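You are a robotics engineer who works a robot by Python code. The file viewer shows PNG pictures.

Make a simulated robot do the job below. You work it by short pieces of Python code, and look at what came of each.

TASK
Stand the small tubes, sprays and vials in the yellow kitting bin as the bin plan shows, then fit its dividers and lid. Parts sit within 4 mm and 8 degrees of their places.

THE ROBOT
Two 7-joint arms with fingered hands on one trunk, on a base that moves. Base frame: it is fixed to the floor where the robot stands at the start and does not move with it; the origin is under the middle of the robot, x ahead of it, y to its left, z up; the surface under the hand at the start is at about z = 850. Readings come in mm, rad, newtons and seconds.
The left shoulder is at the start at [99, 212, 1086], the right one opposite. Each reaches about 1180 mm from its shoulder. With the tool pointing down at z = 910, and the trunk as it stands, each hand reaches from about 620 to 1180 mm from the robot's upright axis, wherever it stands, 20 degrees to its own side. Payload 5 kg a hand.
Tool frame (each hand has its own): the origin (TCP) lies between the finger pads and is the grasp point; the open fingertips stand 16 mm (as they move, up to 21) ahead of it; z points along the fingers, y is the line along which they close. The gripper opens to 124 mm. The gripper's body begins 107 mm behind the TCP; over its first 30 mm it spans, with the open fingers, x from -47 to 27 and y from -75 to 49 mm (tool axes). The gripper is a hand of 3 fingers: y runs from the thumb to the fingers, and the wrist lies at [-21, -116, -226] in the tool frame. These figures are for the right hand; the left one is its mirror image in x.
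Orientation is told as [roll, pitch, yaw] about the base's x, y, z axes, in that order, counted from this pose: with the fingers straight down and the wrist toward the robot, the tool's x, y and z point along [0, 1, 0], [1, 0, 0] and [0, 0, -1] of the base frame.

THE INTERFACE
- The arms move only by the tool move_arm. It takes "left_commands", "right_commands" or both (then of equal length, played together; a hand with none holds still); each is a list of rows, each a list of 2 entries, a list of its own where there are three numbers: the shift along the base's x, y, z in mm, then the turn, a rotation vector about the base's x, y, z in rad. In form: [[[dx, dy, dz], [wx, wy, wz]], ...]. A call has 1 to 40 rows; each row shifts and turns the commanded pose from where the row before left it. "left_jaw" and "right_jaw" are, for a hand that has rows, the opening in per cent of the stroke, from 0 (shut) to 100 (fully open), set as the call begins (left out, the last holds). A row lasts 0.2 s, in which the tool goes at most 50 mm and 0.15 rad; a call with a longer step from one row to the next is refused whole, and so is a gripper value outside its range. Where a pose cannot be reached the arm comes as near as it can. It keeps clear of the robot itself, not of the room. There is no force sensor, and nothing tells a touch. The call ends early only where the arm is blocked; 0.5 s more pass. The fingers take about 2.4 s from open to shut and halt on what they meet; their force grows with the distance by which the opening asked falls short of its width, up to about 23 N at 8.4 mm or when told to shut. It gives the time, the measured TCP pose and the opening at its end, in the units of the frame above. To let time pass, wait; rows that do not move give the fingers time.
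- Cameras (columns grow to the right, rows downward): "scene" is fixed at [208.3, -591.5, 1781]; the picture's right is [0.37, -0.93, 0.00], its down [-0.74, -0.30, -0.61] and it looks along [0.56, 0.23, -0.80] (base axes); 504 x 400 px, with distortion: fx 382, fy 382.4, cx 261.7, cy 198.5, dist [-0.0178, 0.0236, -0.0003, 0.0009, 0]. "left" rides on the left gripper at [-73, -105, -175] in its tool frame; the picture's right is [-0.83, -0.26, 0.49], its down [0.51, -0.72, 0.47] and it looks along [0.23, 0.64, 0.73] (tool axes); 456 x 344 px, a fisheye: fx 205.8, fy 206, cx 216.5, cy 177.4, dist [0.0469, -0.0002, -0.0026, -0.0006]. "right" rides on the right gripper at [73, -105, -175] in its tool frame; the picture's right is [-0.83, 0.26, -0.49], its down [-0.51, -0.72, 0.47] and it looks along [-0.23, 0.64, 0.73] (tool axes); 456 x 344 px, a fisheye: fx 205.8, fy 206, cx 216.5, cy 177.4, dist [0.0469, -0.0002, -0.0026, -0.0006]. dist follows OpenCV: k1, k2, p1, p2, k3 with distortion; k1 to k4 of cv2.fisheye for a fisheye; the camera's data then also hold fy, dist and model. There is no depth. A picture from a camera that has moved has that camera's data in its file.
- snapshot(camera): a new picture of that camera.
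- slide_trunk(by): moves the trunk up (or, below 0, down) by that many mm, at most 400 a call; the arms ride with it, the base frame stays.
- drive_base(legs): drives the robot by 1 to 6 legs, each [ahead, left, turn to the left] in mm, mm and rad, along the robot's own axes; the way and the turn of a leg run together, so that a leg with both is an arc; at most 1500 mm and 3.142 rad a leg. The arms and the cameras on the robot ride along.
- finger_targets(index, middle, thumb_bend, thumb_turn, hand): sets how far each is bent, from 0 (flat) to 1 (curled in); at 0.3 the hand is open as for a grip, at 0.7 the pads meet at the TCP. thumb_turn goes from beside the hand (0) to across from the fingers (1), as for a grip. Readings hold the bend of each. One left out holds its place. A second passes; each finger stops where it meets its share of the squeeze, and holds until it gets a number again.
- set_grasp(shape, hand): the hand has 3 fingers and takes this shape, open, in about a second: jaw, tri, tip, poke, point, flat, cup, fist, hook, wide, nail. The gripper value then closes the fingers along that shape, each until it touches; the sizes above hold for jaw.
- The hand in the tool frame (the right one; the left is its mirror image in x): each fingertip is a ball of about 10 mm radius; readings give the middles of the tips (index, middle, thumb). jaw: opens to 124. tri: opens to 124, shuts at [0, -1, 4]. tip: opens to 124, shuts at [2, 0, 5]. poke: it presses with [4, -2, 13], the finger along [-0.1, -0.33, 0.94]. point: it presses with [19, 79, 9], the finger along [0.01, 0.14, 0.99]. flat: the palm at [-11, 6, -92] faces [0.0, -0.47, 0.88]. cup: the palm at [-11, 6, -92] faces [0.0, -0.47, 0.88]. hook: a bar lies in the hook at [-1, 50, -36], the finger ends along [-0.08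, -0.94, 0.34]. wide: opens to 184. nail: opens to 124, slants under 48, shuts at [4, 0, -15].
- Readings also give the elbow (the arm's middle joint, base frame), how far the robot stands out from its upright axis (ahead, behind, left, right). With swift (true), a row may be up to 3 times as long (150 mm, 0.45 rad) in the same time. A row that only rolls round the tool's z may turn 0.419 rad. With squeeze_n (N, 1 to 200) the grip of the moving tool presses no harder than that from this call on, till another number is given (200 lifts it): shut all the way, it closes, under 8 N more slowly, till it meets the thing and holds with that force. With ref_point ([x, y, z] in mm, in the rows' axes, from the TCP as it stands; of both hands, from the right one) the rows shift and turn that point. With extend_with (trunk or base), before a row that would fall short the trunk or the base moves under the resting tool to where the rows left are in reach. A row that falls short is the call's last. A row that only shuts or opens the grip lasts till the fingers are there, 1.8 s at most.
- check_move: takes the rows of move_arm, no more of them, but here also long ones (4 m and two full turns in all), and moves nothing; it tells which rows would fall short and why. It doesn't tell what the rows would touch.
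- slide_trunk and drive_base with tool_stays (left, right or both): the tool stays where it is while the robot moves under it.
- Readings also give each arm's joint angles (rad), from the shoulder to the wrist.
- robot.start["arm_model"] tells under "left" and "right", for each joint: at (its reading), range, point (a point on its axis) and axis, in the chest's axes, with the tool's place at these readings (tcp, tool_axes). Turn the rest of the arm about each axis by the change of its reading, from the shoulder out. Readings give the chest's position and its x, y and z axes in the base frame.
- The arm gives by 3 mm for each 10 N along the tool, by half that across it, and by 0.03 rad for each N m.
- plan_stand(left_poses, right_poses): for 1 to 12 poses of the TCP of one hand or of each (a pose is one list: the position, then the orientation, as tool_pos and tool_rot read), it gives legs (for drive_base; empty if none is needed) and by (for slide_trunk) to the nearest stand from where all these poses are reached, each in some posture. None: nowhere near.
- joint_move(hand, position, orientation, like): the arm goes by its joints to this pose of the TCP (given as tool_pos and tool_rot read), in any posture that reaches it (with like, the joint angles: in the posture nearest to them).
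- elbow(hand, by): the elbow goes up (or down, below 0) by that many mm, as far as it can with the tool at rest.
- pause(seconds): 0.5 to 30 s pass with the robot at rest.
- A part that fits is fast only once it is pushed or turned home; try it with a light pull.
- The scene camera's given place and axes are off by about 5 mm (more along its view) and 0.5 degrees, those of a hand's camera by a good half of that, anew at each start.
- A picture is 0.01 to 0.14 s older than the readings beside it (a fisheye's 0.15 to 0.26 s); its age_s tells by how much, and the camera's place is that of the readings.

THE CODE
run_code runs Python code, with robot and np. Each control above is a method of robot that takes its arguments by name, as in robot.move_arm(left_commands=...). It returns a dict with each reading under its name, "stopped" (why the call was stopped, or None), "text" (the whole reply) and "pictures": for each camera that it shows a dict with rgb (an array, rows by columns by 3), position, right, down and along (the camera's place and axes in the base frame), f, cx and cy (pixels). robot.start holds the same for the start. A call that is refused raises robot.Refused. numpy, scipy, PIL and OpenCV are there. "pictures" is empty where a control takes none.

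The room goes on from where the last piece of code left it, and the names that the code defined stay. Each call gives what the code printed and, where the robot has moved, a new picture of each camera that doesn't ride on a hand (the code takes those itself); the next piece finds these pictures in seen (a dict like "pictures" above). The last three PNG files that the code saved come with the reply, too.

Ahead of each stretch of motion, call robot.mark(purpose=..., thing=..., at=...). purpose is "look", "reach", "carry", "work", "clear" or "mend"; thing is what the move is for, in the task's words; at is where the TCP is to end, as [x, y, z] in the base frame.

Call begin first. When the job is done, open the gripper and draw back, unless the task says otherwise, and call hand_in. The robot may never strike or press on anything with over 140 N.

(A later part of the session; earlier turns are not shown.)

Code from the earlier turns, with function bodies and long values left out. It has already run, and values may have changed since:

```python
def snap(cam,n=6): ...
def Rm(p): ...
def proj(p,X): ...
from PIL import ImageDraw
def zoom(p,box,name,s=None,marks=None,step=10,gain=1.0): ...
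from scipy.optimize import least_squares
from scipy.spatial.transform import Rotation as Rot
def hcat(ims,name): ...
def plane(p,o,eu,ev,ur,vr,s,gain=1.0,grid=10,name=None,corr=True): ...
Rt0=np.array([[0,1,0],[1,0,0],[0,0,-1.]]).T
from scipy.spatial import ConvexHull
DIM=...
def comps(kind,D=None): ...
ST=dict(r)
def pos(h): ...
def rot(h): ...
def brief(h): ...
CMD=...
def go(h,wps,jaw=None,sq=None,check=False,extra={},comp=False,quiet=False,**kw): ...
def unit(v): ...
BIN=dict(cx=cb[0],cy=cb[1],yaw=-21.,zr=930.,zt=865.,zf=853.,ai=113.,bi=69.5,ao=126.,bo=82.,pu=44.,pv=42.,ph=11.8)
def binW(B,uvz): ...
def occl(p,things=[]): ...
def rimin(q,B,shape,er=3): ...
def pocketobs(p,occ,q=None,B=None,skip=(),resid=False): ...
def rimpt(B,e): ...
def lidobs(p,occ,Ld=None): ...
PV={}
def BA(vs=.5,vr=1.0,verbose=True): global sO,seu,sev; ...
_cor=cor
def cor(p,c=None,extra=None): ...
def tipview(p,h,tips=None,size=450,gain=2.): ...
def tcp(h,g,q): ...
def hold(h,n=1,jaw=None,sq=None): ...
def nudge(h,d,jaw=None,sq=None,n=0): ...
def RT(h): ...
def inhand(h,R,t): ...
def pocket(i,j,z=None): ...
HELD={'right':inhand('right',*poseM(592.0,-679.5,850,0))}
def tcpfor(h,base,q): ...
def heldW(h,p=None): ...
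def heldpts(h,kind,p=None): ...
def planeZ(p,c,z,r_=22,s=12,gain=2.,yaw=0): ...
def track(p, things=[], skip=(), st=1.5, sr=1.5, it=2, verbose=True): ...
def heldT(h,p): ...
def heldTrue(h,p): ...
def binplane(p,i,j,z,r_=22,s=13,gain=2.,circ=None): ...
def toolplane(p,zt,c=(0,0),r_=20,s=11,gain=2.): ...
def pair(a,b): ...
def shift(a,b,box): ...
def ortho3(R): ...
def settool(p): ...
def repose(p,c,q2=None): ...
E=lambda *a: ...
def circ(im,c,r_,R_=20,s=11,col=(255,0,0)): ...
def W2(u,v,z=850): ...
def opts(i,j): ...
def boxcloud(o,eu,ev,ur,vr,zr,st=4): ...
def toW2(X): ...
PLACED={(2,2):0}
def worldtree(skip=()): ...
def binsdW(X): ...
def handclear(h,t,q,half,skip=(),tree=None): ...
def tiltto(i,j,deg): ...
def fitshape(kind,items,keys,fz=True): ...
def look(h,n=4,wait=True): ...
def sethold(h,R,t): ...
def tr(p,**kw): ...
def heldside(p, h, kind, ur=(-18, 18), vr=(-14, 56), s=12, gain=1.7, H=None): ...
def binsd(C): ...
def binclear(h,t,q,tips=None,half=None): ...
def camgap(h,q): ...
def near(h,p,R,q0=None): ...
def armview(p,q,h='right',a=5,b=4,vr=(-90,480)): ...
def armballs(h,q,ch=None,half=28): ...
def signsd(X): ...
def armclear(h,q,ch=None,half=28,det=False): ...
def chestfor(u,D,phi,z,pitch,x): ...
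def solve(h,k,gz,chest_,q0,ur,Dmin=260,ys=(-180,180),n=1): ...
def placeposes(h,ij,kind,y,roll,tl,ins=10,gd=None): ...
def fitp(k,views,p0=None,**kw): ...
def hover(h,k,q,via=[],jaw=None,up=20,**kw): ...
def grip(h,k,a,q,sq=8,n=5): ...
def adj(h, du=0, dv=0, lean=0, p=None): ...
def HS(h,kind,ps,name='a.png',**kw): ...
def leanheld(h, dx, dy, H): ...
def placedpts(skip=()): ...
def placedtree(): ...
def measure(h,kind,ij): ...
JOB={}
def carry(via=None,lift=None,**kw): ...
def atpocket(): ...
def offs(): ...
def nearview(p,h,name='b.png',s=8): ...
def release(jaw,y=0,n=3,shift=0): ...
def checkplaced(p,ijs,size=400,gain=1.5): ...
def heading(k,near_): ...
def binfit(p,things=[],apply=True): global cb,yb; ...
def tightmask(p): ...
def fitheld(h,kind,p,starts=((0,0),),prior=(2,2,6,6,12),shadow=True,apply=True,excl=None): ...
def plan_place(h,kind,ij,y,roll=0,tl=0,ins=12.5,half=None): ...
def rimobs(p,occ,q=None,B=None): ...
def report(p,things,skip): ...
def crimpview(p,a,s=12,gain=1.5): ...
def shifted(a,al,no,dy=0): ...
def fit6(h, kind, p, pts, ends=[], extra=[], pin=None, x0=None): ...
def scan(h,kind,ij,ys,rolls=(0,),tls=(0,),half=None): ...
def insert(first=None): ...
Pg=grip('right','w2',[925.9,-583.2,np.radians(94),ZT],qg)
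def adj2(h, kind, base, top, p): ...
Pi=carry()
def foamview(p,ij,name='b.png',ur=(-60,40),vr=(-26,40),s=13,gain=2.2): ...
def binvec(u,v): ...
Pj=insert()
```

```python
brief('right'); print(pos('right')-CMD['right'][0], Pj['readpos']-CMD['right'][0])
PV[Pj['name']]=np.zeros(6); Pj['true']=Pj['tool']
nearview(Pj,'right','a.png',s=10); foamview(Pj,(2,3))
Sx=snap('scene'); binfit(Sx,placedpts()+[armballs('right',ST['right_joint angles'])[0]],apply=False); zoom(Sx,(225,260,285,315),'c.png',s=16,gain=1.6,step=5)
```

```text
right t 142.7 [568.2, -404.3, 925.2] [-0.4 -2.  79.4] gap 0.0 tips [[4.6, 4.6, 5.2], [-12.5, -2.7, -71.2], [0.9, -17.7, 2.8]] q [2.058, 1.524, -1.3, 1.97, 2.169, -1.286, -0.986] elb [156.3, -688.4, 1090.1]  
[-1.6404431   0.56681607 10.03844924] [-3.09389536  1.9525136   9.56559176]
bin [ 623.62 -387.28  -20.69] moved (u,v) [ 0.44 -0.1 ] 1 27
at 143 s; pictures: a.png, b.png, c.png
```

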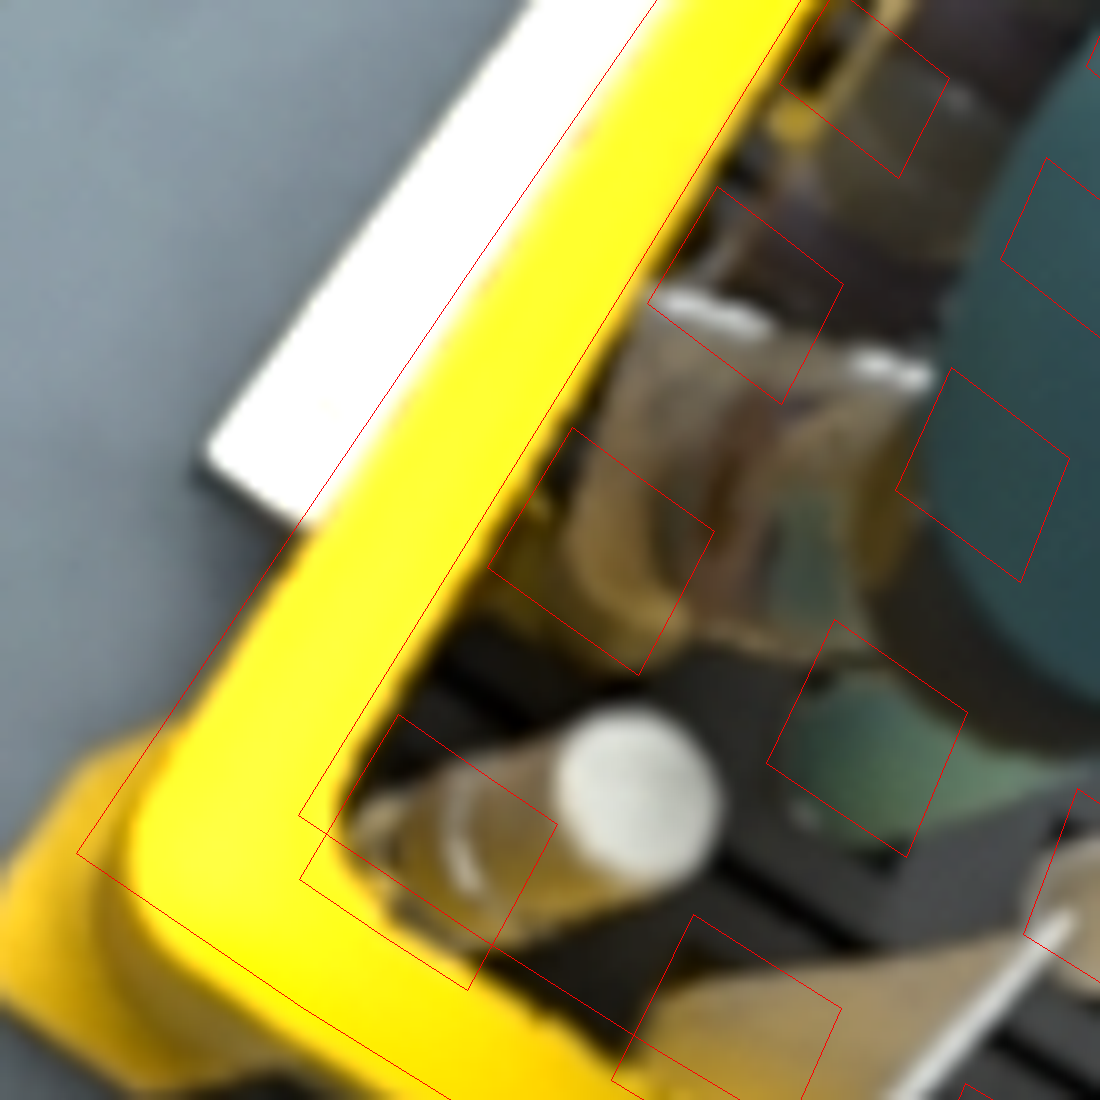

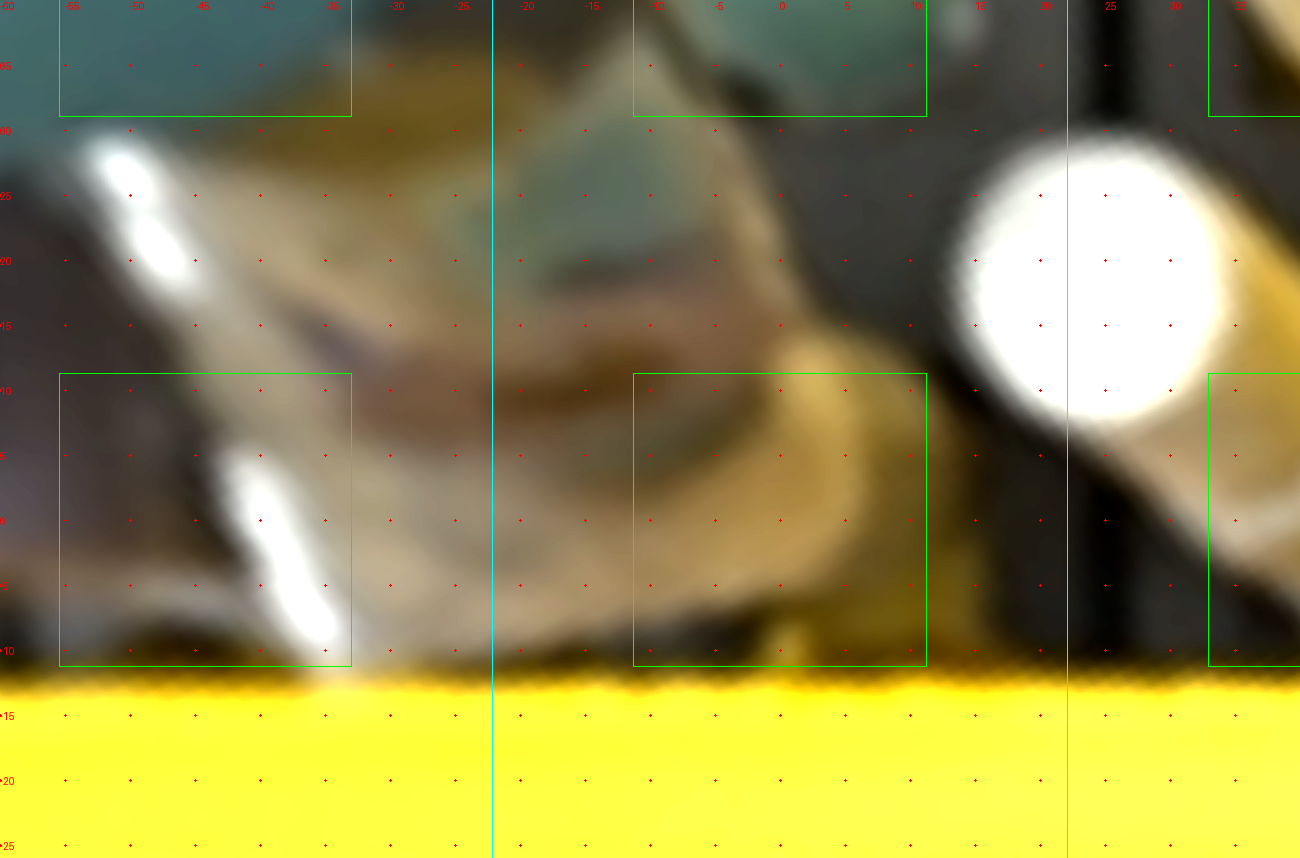

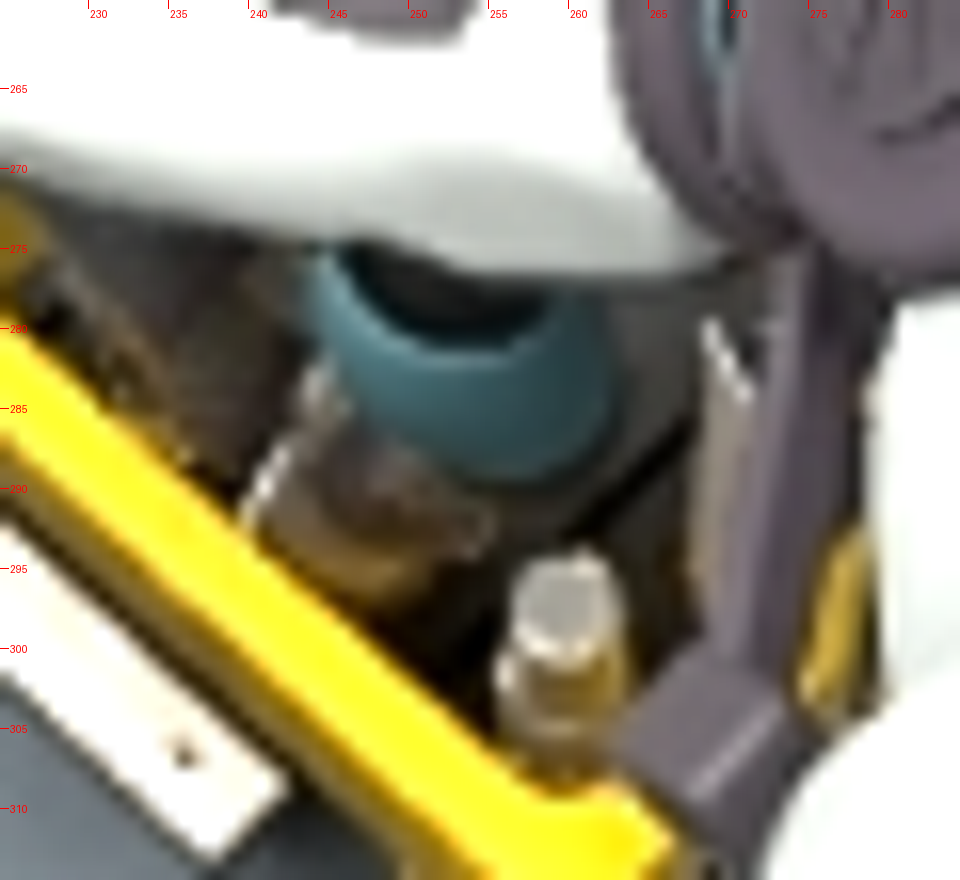

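```python
import inspect,time
names=['go','hold','nudge','Y','tcp','tcpfor','upd','look','snap','zoom','save','ortho','plane','side','overlay','drawbin','T','cor','proj','onz','pocket','binW','toBin','binvec','tr','report','foamview','nearview','fitp','fitpart','crimpview','shifted','heading','hover','grip','sethold','fitheld','adj','adj2','fit6','leanheld','heldside','plan_place','carry','atpocket','measure','offs','insert','release','checkplaced','placedpts','scan','placeposes','tiltto','binclear','handclear','handballs','fk','ik','near','branches','margin','camgap','sweep','solve','armclear','armballs','signsd','chestfor','binfit']
h='right'
pA=snap('right'); repose(pA,pos(h),rot(h)); pA['tips']=np.array(ST[h+'_fingertips'])
print(pos(h),CMD[h][0],ST[h+'_fingertips'],ST[h+'_finger_gap'])
p0=CMD[h][0]
robot.mark(purpose='mend',thing='white tube',at=(p0+[0,0,16]).tolist())
go(h,[(p0+[0,0,16],None)],v=8,ease=(),end=(.5,))
p=look(h); print(ST[h+'_fingertips'],ST[h+'_finger_gap'])
tr(p,things=[heldpts(h,'w',p)]+placedpts(),skip=list(PLACED)+[(2,3)])
Pg=p
nearview(p,h,'a.png',s=9)
heldside(p,h,'w',ur=(-30,30),vr=(-25,70),s=10).save('b.png')
zoom(pA,(150,150,290,290),'c.png',s=7,gain=1.5)
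```

```text
[ 568.2 -404.3  925.2] [ 569.8404431  -404.86681607  915.16155076] [[4.6, 4.6, 5.2], [-12.5, -2.7, -71.2], [0.9, -17.7, 2.8]] 0.0
right t 143.7 [570.2, -404.1, 930.3] [-0.3 -2.1 79.5] gap 0.0 tips [[4.6, 4.6, 5.2], [-12.5, -2.7, -71.2], [0.8, -18.3, 4.5]] q [2.059, 1.52, -1.286, 1.965, 2.175, -1.3, -0.979] elb [157.6, -689.6, 1090.2]  
   err [ 0.4  0.8 -0.9] [-0.18 -0.05 -0.06]
[[4.6, 4.6, 5.2], [-12.5, -2.7, -71.2], [0.8, -18.3, 4.5]] 0.0
track pk 0 rim 22 rms 1.46 tcp [ 570.5 -404.7  929.2] minus read [ 0.6  0.2 -2. ] [-0.    0.01 -0.01]
at 144 s; pictures: scene, a.png, b.png, c.png
```

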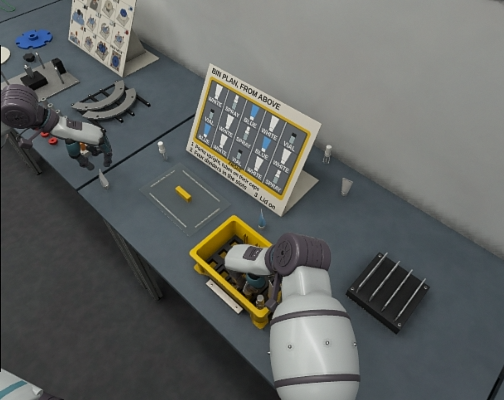

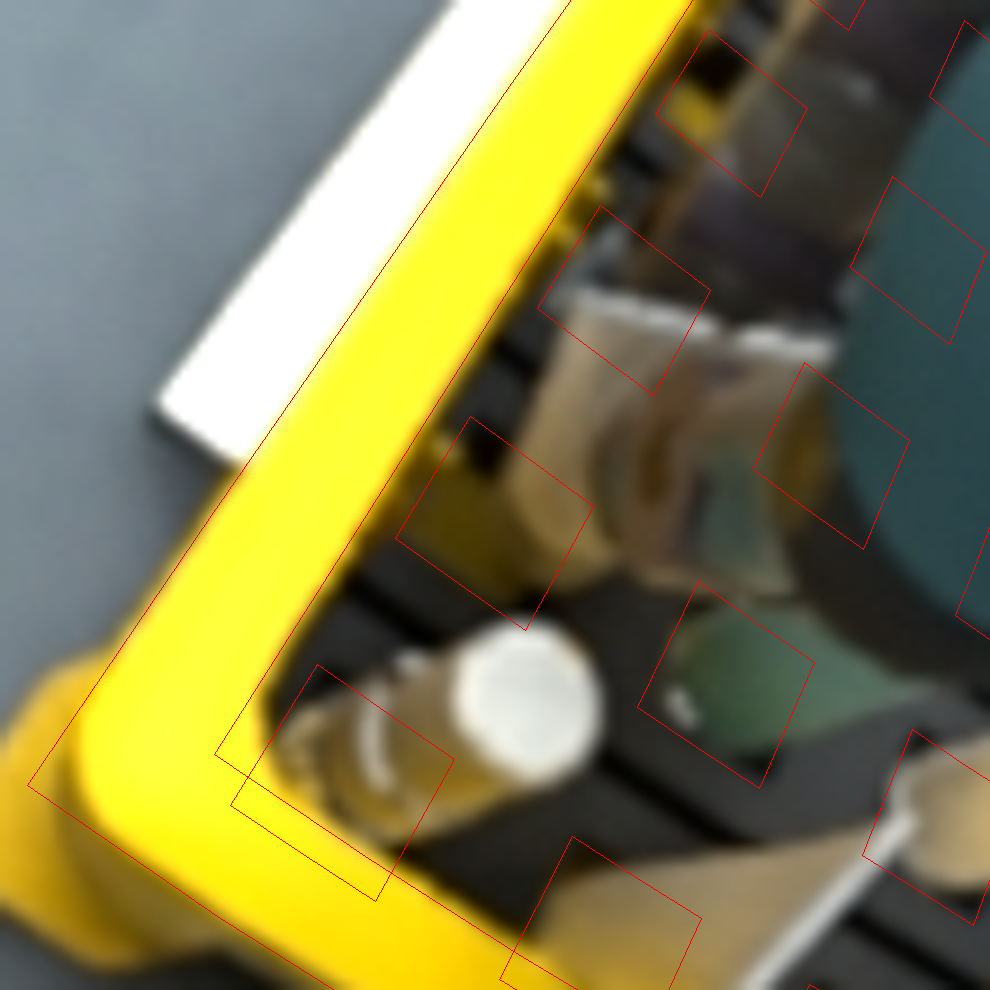

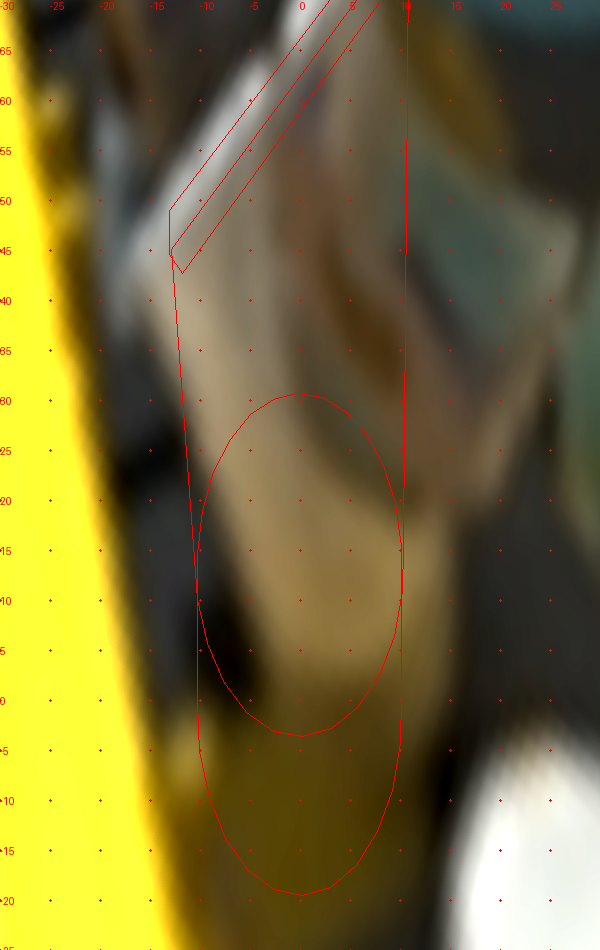

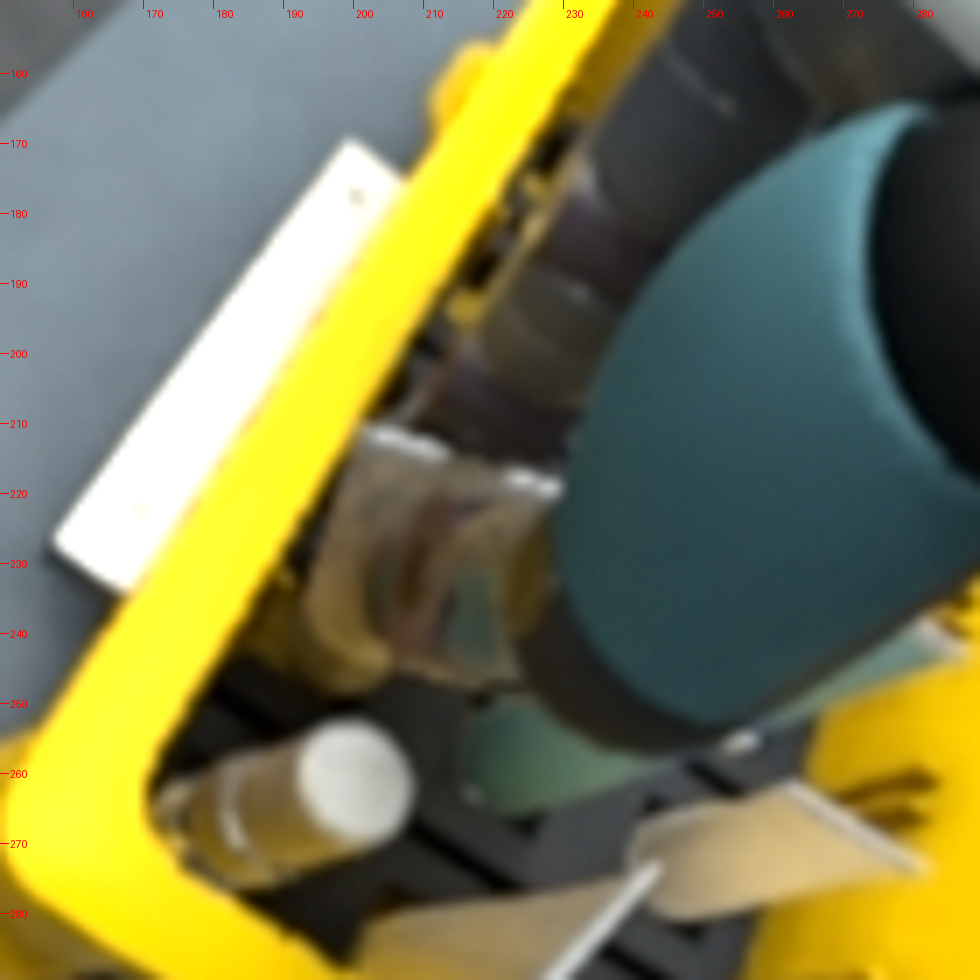

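```python
def gam(p,g=0.6):
    q=dict(p); q['rgb']=np.clip(255*(p['rgb']/255.)**g,0,255).astype(np.uint8); return q
zoom(gam(JOB['p']),(170,195,250,275),'a.png',s=12,step=5)
zoom(gam(pA),(170,195,250,275),'b.png',s=12,step=5)
zoom(gam(Pg),(170,195,250,275),'c.png',s=12,step=5)
```

```text
at 144 s; pictures: a.png, b.png, c.png
```

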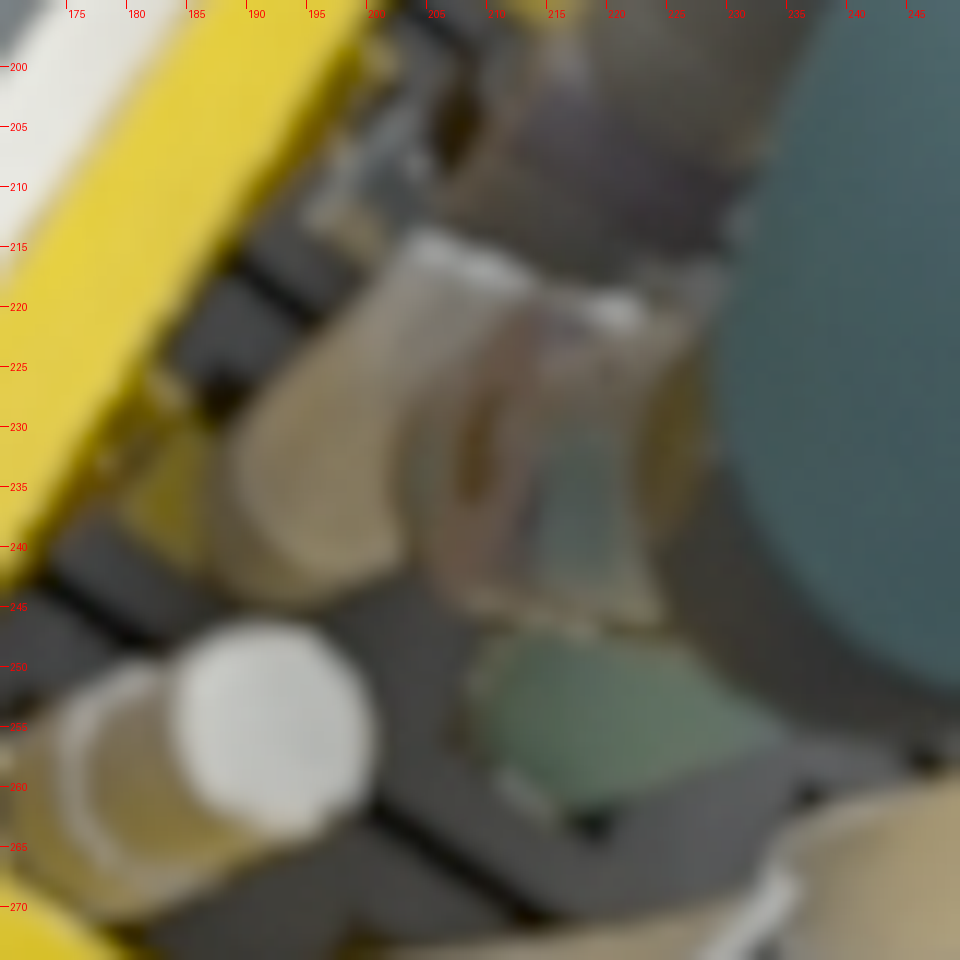

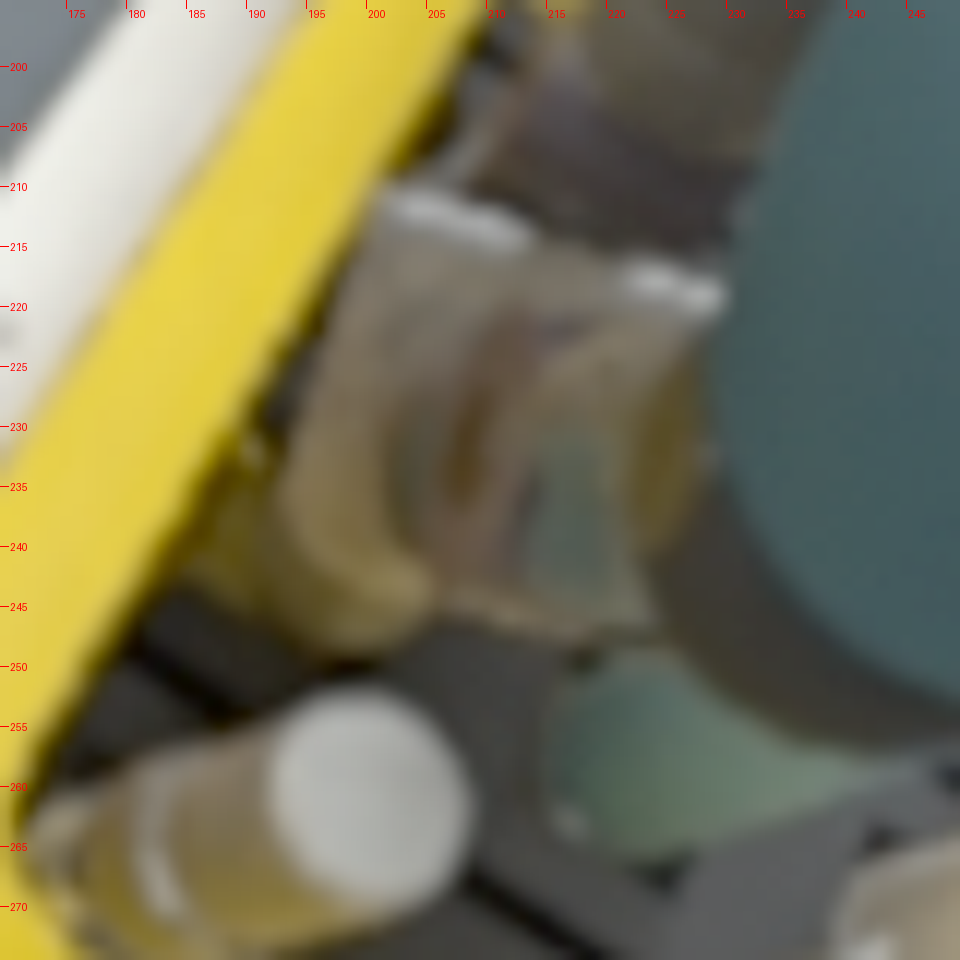

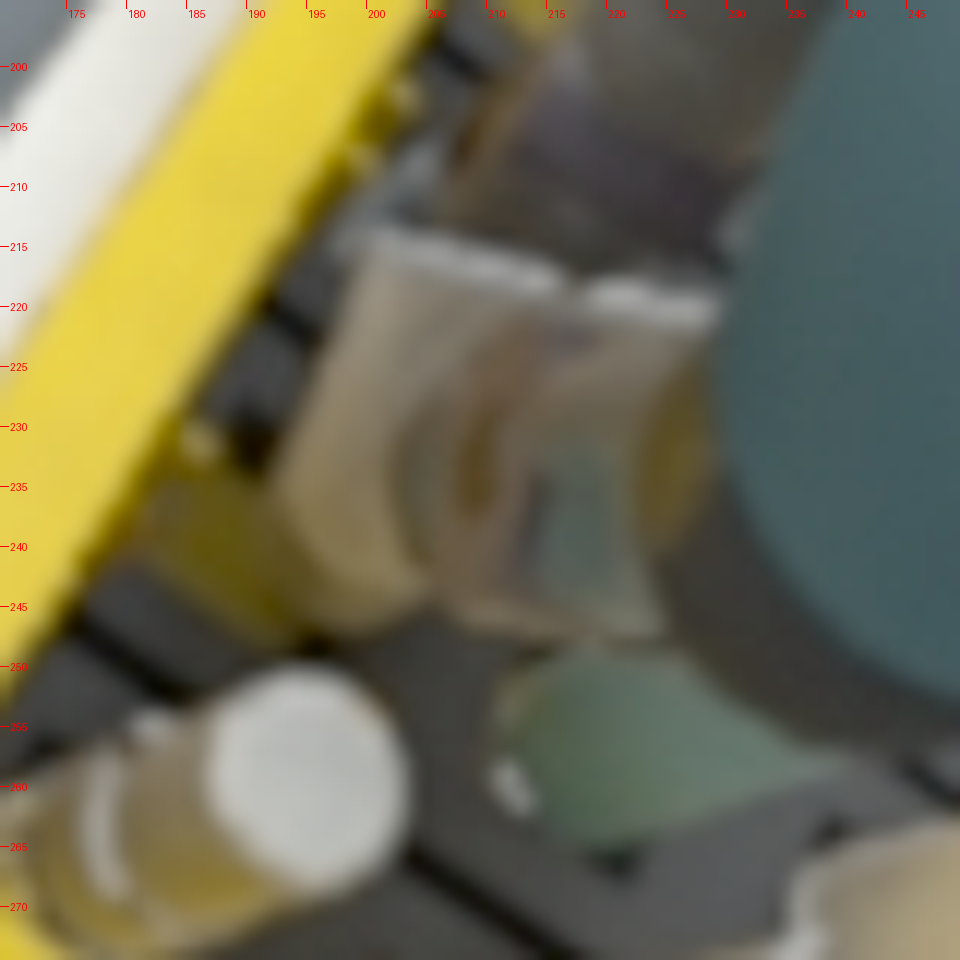

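```python
H_before=HELD['right']
D_=DIM['tube']; print(D_)
print('model x axis in tool',HELD['right'][0][:,0])
q_=_cor(JOB['p']); Rt=JOB['p']['tool'][1].as_matrix()@Rt0; R=Rt@HELD[h][0]; t=JOB['p']['tool'][0]+Rt@HELD[h][1]
print('ends before',proj(q_,[R@[D_['W'],0,64.5]+t,R@[-D_['W'],0,64.5]+t]),'foot',proj(q_,t))
foamview(gam(Pg,.7),(2,3),'a.png',ur=(-45,45),vr=(-26,45),s=13,gain=1.7)
foamview(gam(JOB['p'],.7),(2,3),'b.png',ur=(-45,45),vr=(-26,45),s=13,gain=1.7)
foamview(gam(pA,.7),(2,3),'c.png',ur=(-45,45),vr=(-26,45),s=13,gain=1.7)
```

```text
{'H': 64.5, 'W': 16.3, 'rc': 10.2, 'hc': 15, 'rb': 10.4, 'hk': 4}
model x axis in tool [ 0.97735738 -0.21121154 -0.01273695]
ends before [[204.50659238 216.05487979]
 [231.83661525 224.43689371]] foot [[192.36693344 237.49541481]]
at 144 s; pictures: a.png, b.png, c.png
```

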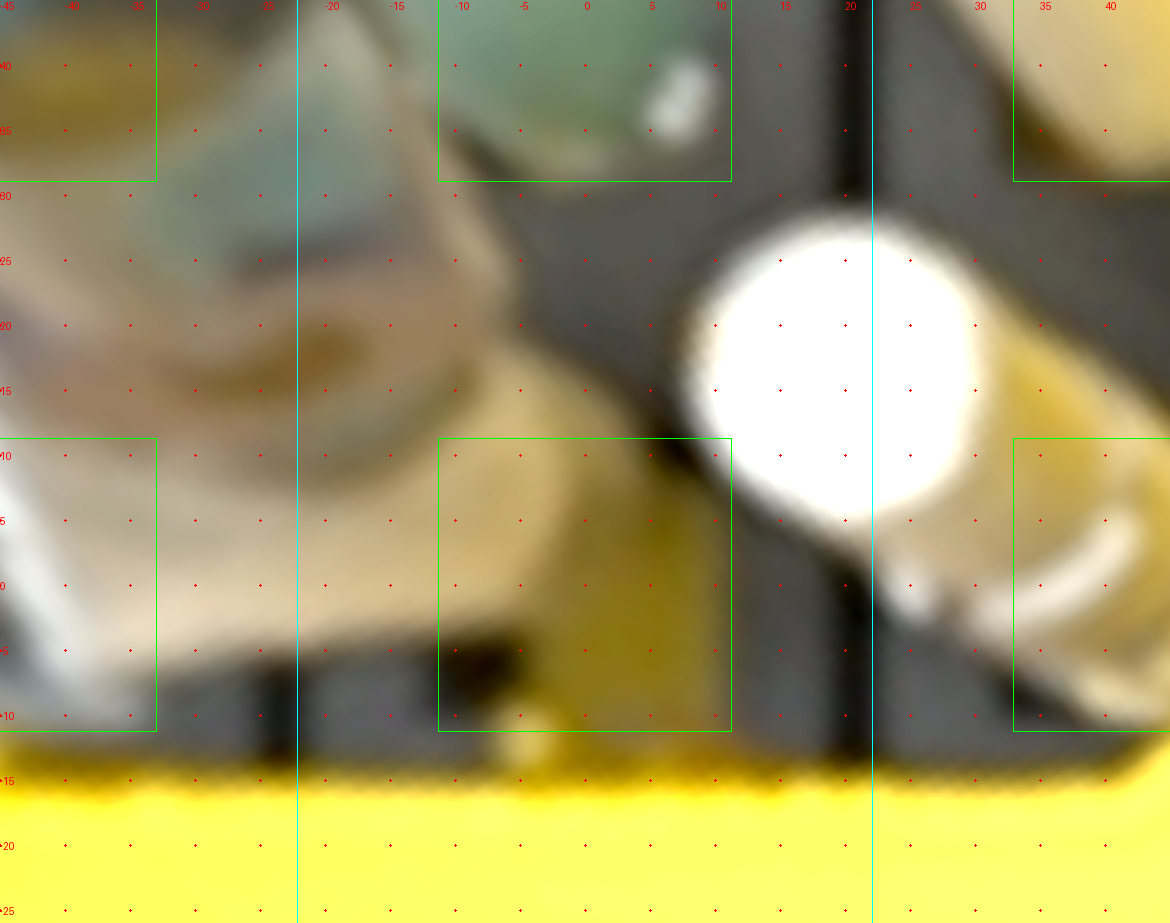

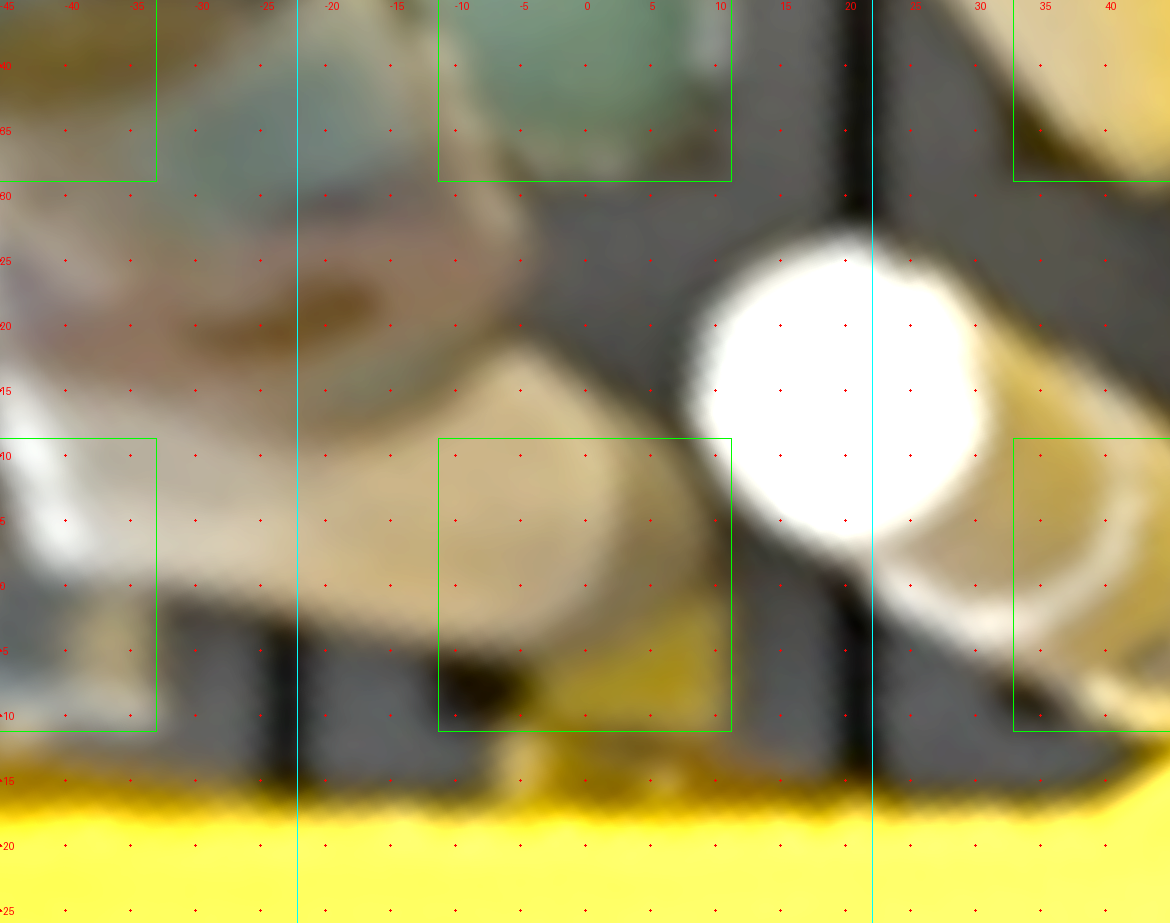

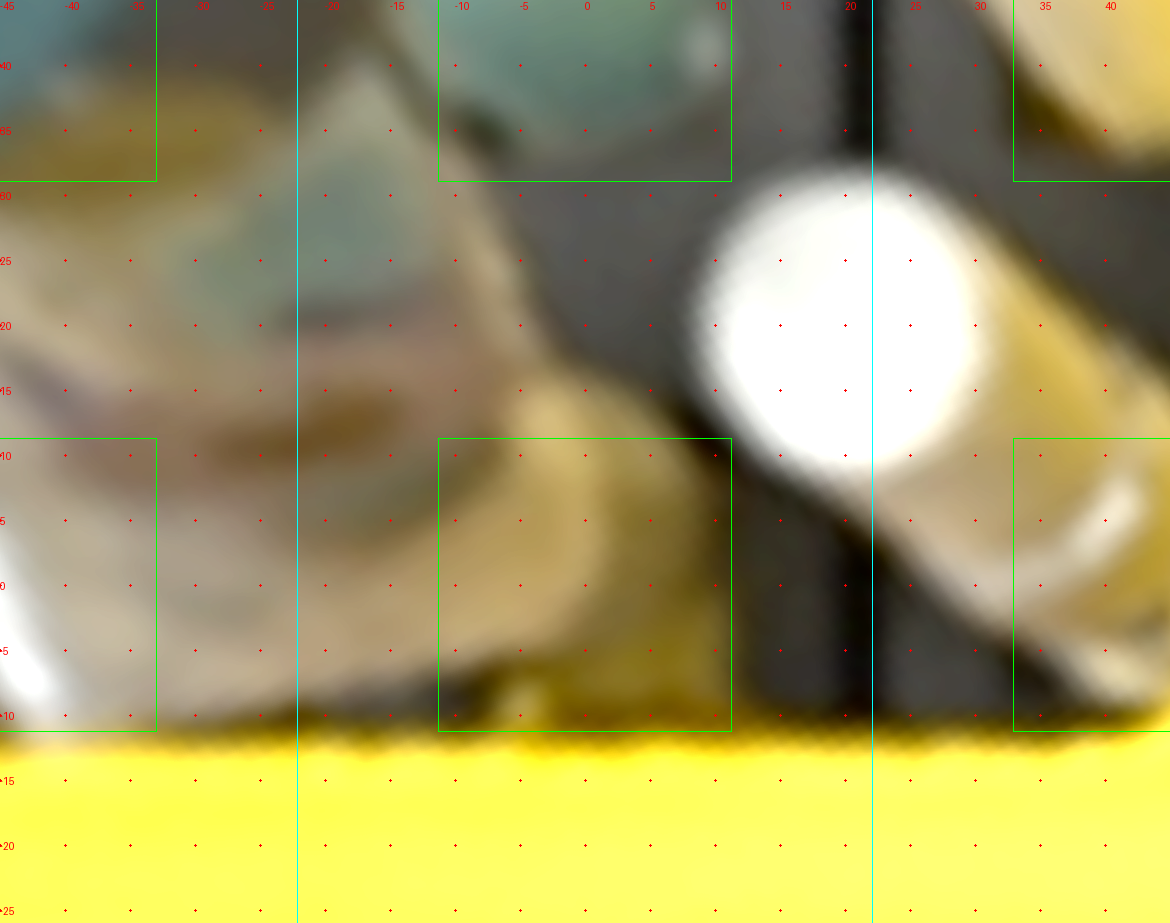

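```python
from scipy.ndimage import map_coordinates
def samp(p,uv): return np.stack([map_coordinates(p['rgb'][...,c].astype(float),[uv[:,1],uv[:,0]],order=3,mode='nearest') for c in range(3)],1)
def slotobs(p,occ,q):
    ok=rimin(q,BIN,occ.shape,2)&~occ; out=[]; s=np.linspace(-6.5,6.5,27)
    for k in range(4):
        u0=(k-1.5)*BIN['pu']
        for v in np.arange(-54,55,6.):
            uv=proj(q,binW(BIN,np.column_stack([u0+s,np.full(27,v),np.full(27,BIN['zt'])]))); ii=uv.round().astype(int)
            if (ii<1).any() or (ii[:,0]>=occ.shape[1]-1).any() or (ii[:,1]>=occ.shape[0]-1).any() or not ok[ii[:,1],ii[:,0]].all(): continue
            I=samp(p,uv); g=I.mean(1); a,b=g[:3].mean(),g[-3:].mean()
            if min(a,b)<14 or abs(a-b)>.3*max(a,b) or max(a,b)>110 or (I.max(1)-I.min(1)).max()>.35*max(a,b)+4 or g.min()>.6*min(a,b): continue
            w=np.clip(1-g/np.linspace(a,b,27)-.15,0,None); c=(w*s).sum()/w.sum()
            X=binW(BIN,[[u0+c,v,BIN['zt']],[u0+c,v+1,BIN['zt']]]); e=proj(q,X); t=unit(e[1]-e[0]); out.append(((u0,v,BIN['zt']),e[0],np.array([-t[1],t[0]]),c))
    return out
def track(p,things=[],skip=(),st=1.5,sr=1.5,it=2,verbose=True,man=[]):
    e=np.zeros(6); occ=occl(p,things)
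    for _ in range(it):
        q=_cor(p,None,e); pk=pocketobs(p,occ,q=q,skip=skip); rim=rimobs(p,occ,q=q); sl=slotobs(p,occ,q)+list(man); B=BIN
        Xp=binW(B,[[(j-2)*B['pu'],(1-i)*B['pv'],B['zt']] for (i,j),_,_ in pk]) if pk else None
        Xr=binW(B,[rimpt(B,a[0]) for a in rim]) if rim else None
        Xs=binW(B,[a[0] for a in sl]) if sl else None
        def f(x):
            q=_cor(p,None,x); r=[x/np.array([st]*3+[sr]*3)]
            if pk: r.append((proj(q,Xp)-[a[1] for a in pk]).ravel()/.25)
            if rim: r.append(((proj(q,Xr)-[a[1] for a in rim])*[a[2] for a in rim]).sum(1)/.9)
            if sl: r.append(((proj(q,Xs)-[a[1] for a in sl])*[a[2] for a in sl]).sum(1)/.25)
            return np.concatenate(r)
        s=least_squares(f,e,loss='soft_l1'); e=s.x
    p.setdefault('name','v%d'%id(p)); PV[p['name']]=e
    q0=_cor(p,None,np.zeros(6)); q1=_cor(p,None,e); dR=Rm(q1).T@Rm(q0)
    tp=q1['position']+dR@(p['tool'][0]-q0['position']); p['true']=(tp,Rot.from_matrix(dR)*p['tool'][1])
    if verbose:
        print('track pk',len(pk),'rim',len(rim),'slot',len(sl),'rms',np.sqrt(np.mean(s.fun[6:]**2)).round(2),'tcp',tp.round(1),'minus cmd',(tp-p['tool'][0]).round(1),np.degrees(Rot.from_matrix(dR).as_rotvec()).round(2))
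        D={}
        for a in slotobs(p,occ,q1): D.setdefault(round(a[0][0]),[]).append((int(a[0][1]),round(float(a[3]),1)))
        print('  slots',D)
    return tp
def fv2px(p,ij,pts,q=None):
    c=np.array([(ij[1]-2)*BIN['pu'],(1-ij[0])*BIN['pv']]); pts=np.atleast_2d(pts)
    return proj(q or cor(p),binW(BIN,np.column_stack([pts+c,np.full(len(pts),BIN['zt'])])))
# pixels picked in the old rectified views
ij=(2,3)
oA=dict(out=fv2px(Pg,ij,[(-35,-7.2),(-25,-5.6),(-15,-4.2),(-8,-3.0),(-3,17),(0,15),(3,12.3),(5,8)]),ring=fv2px(Pg,ij,[(-4.5,-1.5),(-2,3),(-1.2,8),(-2,12)]),end=np.array([199.9,214.3]),line=np.array([[207,215.8],[214,217.5],[222,219],[228,220.4]]))
oB=dict(out=fv2px(JOB['p'],ij,[(-30,-1),(-22,-2.8),(-12,-5),(0,-5),(5,-2.5),(9,2),(9.3,7),(6,12),(0,15.7)]),ring=fv2px(JOB['p'],ij,[(-4,-5),(0,-1.5),(2.3,5),(2.3,10),(0,14.5)]),end=np.array([204.2,214.8]),line=np.array([[207,215.8],[212,217.5],[221,220.4]]))
def fit7(h,kind,p,o,H0,pin,endsign=1,zfoot=None,sp=(2.5,.8)):
    q=_cor(p); Rt=p['tool'][1].as_matrix()@Rt0; R0_=Rt@H0[0]; t0_=p['tool'][0]+Rt@H0[1]; P=np.vstack(comps(kind)); g=p['tool'][0]+Rt@pin; D=DIM['tube']
    th=np.linspace(0,2*np.pi,90,endpoint=False); RG=np.column_stack([D['rb']*np.cos(th),D['rb']*np.sin(th),np.full(90,D['hc'])])
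    def pose(x): L=Rot.from_rotvec(np.radians(x[3:])).as_matrix(); return L@R0_,g+x[:3]+L@(t0_-g)
    def hd(X,pts): e=ConvexHull(proj(q,X)).equations; return np.max(np.array(pts)@e[:,:2].T+e[:,2],1)
    def f(x):
        R,t=pose(x); r=[hd(P@R.T+t,o['out'])/.4]
        if len(o.get('ring',[])): r.append(hd(RG@R.T+t,o['ring'])/.4)
        E=proj(q,np.array([[endsign*(D['W']-.8),0,D['H']],[-endsign*D['W'],0,D['H']]])@R.T+t); d=unit(E[1]-E[0])
        if 'end' in o: r.append((E[0]-o['end'])/.6)
        if 'line' in o: r.append((o['line']-E[0])@[-d[1],d[0]]/.4)
        l=R.T@(g-t); r.append(l[:2]/sp); r.append(x[3:]/20)
        if zfoot is not None: r.append([((Rt.T@(t-p['tool'][0]))[2]-zfoot[0])/zfoot[1]])
        return np.concatenate(r)
    s=least_squares(f,np.zeros(6)); R,t=pose(s.x); H=(Rt.T@R,Rt.T@(t-p['tool'][0]))
    J=np.array([(Rt.T@(pose(s.x+1e-3*e)[1]-t))/1e-3 for e in np.eye(6)]).T; C=J@np.linalg.inv(s.jac.T@s.jac)@J.T
    print('res',s.fun.round(1),'\n foot',H[1].round(1),'+-',np.sqrt(np.diag(C)).round(1),'axis',H[0][:,2].round(3),'x',H[0][:,0].round(2),'grip',(R.T@(g-t)).round(1)); return H
pinB=(JOB['p']['tips'][0]+JOB['p']['tips'][2])/2; pinA=(Pg['tips'][0]+Pg['tips'][2])/2; print(pinB,pinA)
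HB=fit7(h,'w',JOB['p'],oB,H_before,pinB); HB2=fit7(h,'w',JOB['p'],oB,H_before,pinB,zfoot=(59.9,.7))
HA=fit7(h,'w',Pg,oA,H_before,pinA)
for p in (JOB['p'],Pg): tr(p,things=[heldpts(h,'w',p)]+placedpts(),skip=list(PLACED)+[(2,3)])
hcat([heldside(gam(JOB['p']),h,'w',ur=(-25,30),vr=(-25,80),s=9,gain=1.2,H=HB2),heldside(gam(Pg),h,'w',ur=(-25,30),vr=(-25,80),s=9,gain=1.2,H=HA)],'a.png')
foamview(gam(Pg,.7),(2,3),'b.png',ur=(-45,45),vr=(-26,45),s=13,gain=1.7)
```

```text
[ 2.1  -6.15  4.95] [ 2.7  -6.85  4.85]
res [-1.4 -0.3  1.  -2.  -2.9 -0.9 -0.1 -0.4  0.1  3.7  2.2  0.4  0.6  0.3 -0.5  0.3 -0.4 -0.2 -0.2  0.1 -0.1 -0.1 -0.1 -0.1] 
 foot [ 0.1 -9.  60.8] +- [0.5 0.6 1.5] axis [ 0.03   0.051 -0.998] x [ 0.98 -0.18  0.02] grip [ 0.3 -0.1 56. ]
res [-1.4 -0.3  1.  -2.  -2.9 -0.9 -0.1 -0.4  0.1  3.7  2.3  0.4  0.6  0.3 -0.4  0.3 -0.4 -0.1 -0.  -0.  -0.6 -0.  -0.1 -0.1  0.2] 
 foot [ 0.3 -9.3 60.1] +- [0.3 0.3 0.6] axis [ 0.031  0.049 -0.998] x [ 0.98 -0.19  0.02] grip [-0.  -0.4 55.2]
res [-0.6 -1.2 -1.5 -2.2 -0.6 -1.5 -0.9 -0.5  1.8  0.8  0.8  1.   2.1  0.8 -0.5  0.  -0.4 -0.1 -0.2  0.4 -0.1 -0.5  0. ] 
 foot [-6.1 -9.3 58.2] +- [0.6 0.6 1.5] axis [ 0.172  0.048 -0.984] x [ 0.96 -0.22  0.16] grip [-0.5  0.3 54.1]
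track pk 0 rim 13 slot 1 rms 0.28 tcp [ 572.9 -409.7  930.2] minus cmd [ 1.6 -2.  -0.8] [-0.01 -0.01 -0.01]
  slots {66: [(-54, -0.0)]}
track pk 0 rim 22 slot 1 rms 0.81 tcp [ 569.9 -406.   929.4] minus cmd [ 0.1 -1.2 -1.8] [-0.01  0.02 -0.  ]
  slots {}
at 144 s; pictures: a.png, b.png
```

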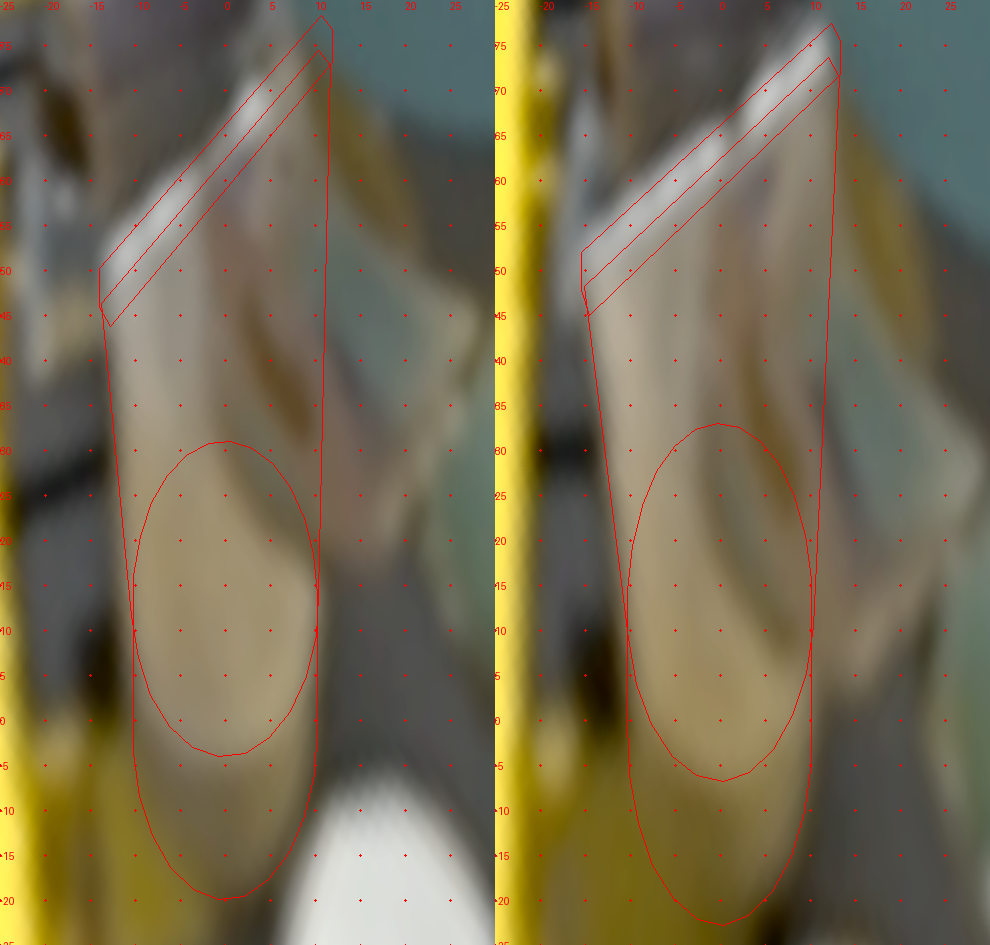

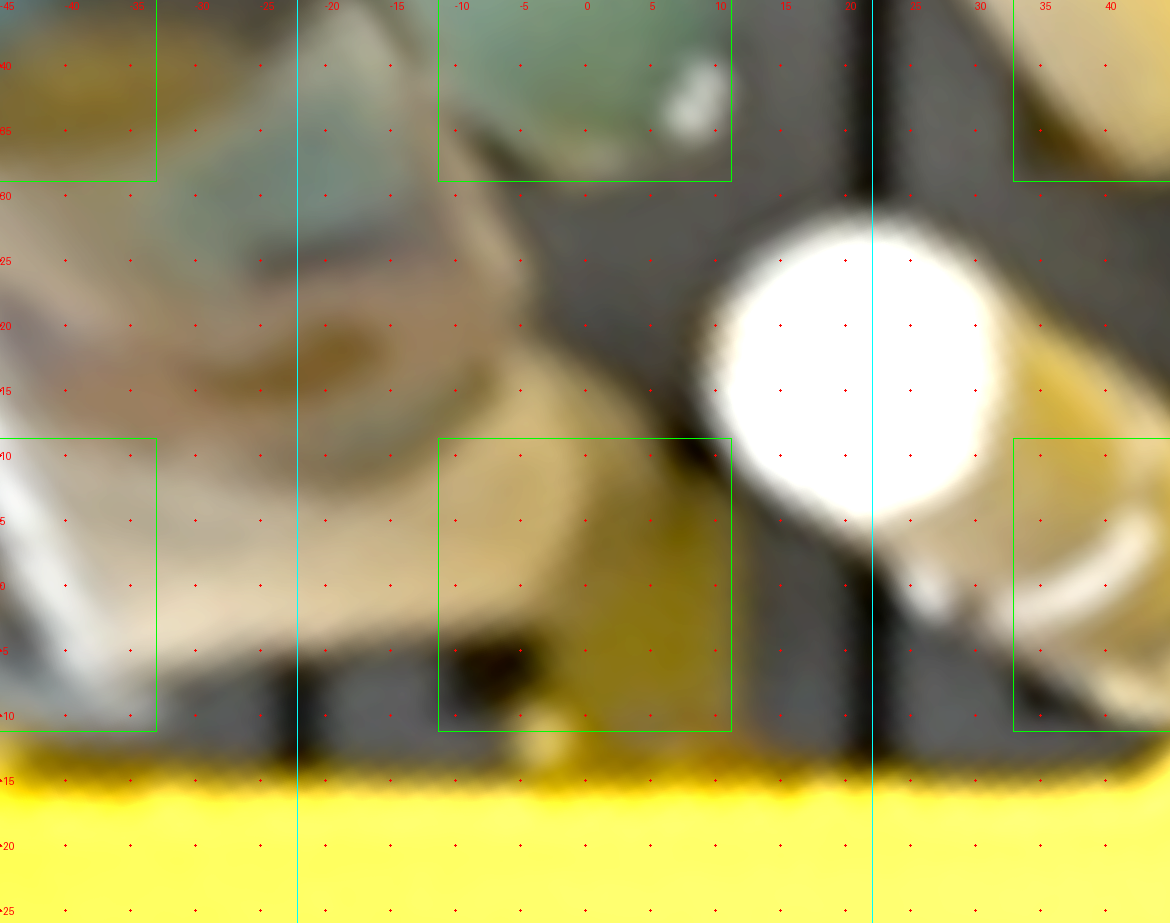

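```python
HELD[h]=HA
t,q,ax=plan_place(h,'w',(2,3),100)
off=Pg['true'][0]-Pg['tool'][0]
print(t,off,(q*CMD[h][1].inv()).as_rotvec(degrees=True))
robot.mark(purpose='mend',thing='white tube',at=t.tolist())
go(h,[(t+ax*JOB['up']-off,q)],v=8,w=.06,ease=(.5,),end=(.5,))
p=atpocket()
foamview(gam(p,.7),(2,3),'b.png',ur=(-45,45),vr=(-26,45),s=13,gain=1.7)
heldside(gam(p),h,'w',ur=(-25,30),vr=(-30,80),s=9,gain=1.2).save('a.png')
zoom(gam(p),(170,195,250,275),'c.png',s=12,step=5)
```

```text
tilt 0.1 bin (np.float64(10.8), array([ 2., 14.,  4.])) parts 8.4
[ 573.9500942  -407.90262329  913.12632439] [ 0.08849576 -1.16302735 -1.77112477] [2.34597015 9.8622372  0.19844413]
right t 145.5 [575.7, -405.2, 930.3] [10.2 -2.8 79.1] gap 0.0 tips [[4.6, 4.6, 5.2], [-12.5, -2.7, -71.2], [0.8, -18.3, 4.5]] q [2.047, 1.442, -1.286, 1.85, 2.25, -1.433, -0.922] elb [195.5, -681.9, 1084.8]  
   err [ 1.9  1.5 -1.1] [ 0.08  0.32 -0.15]
track pk 0 rim 14 slot 1 rms 0.27 tcp [ 574.2 -407.5  930. ] minus cmd [ 0.3 -0.7 -1.4] [-0.01  0.01 -0.01]
  slots {66: [(-18, -0.0)]}
foot off (u,v,z) [-0.17 -0.19  0.46]
at 146 s; pictures: scene, b.png, a.png, c.png
```

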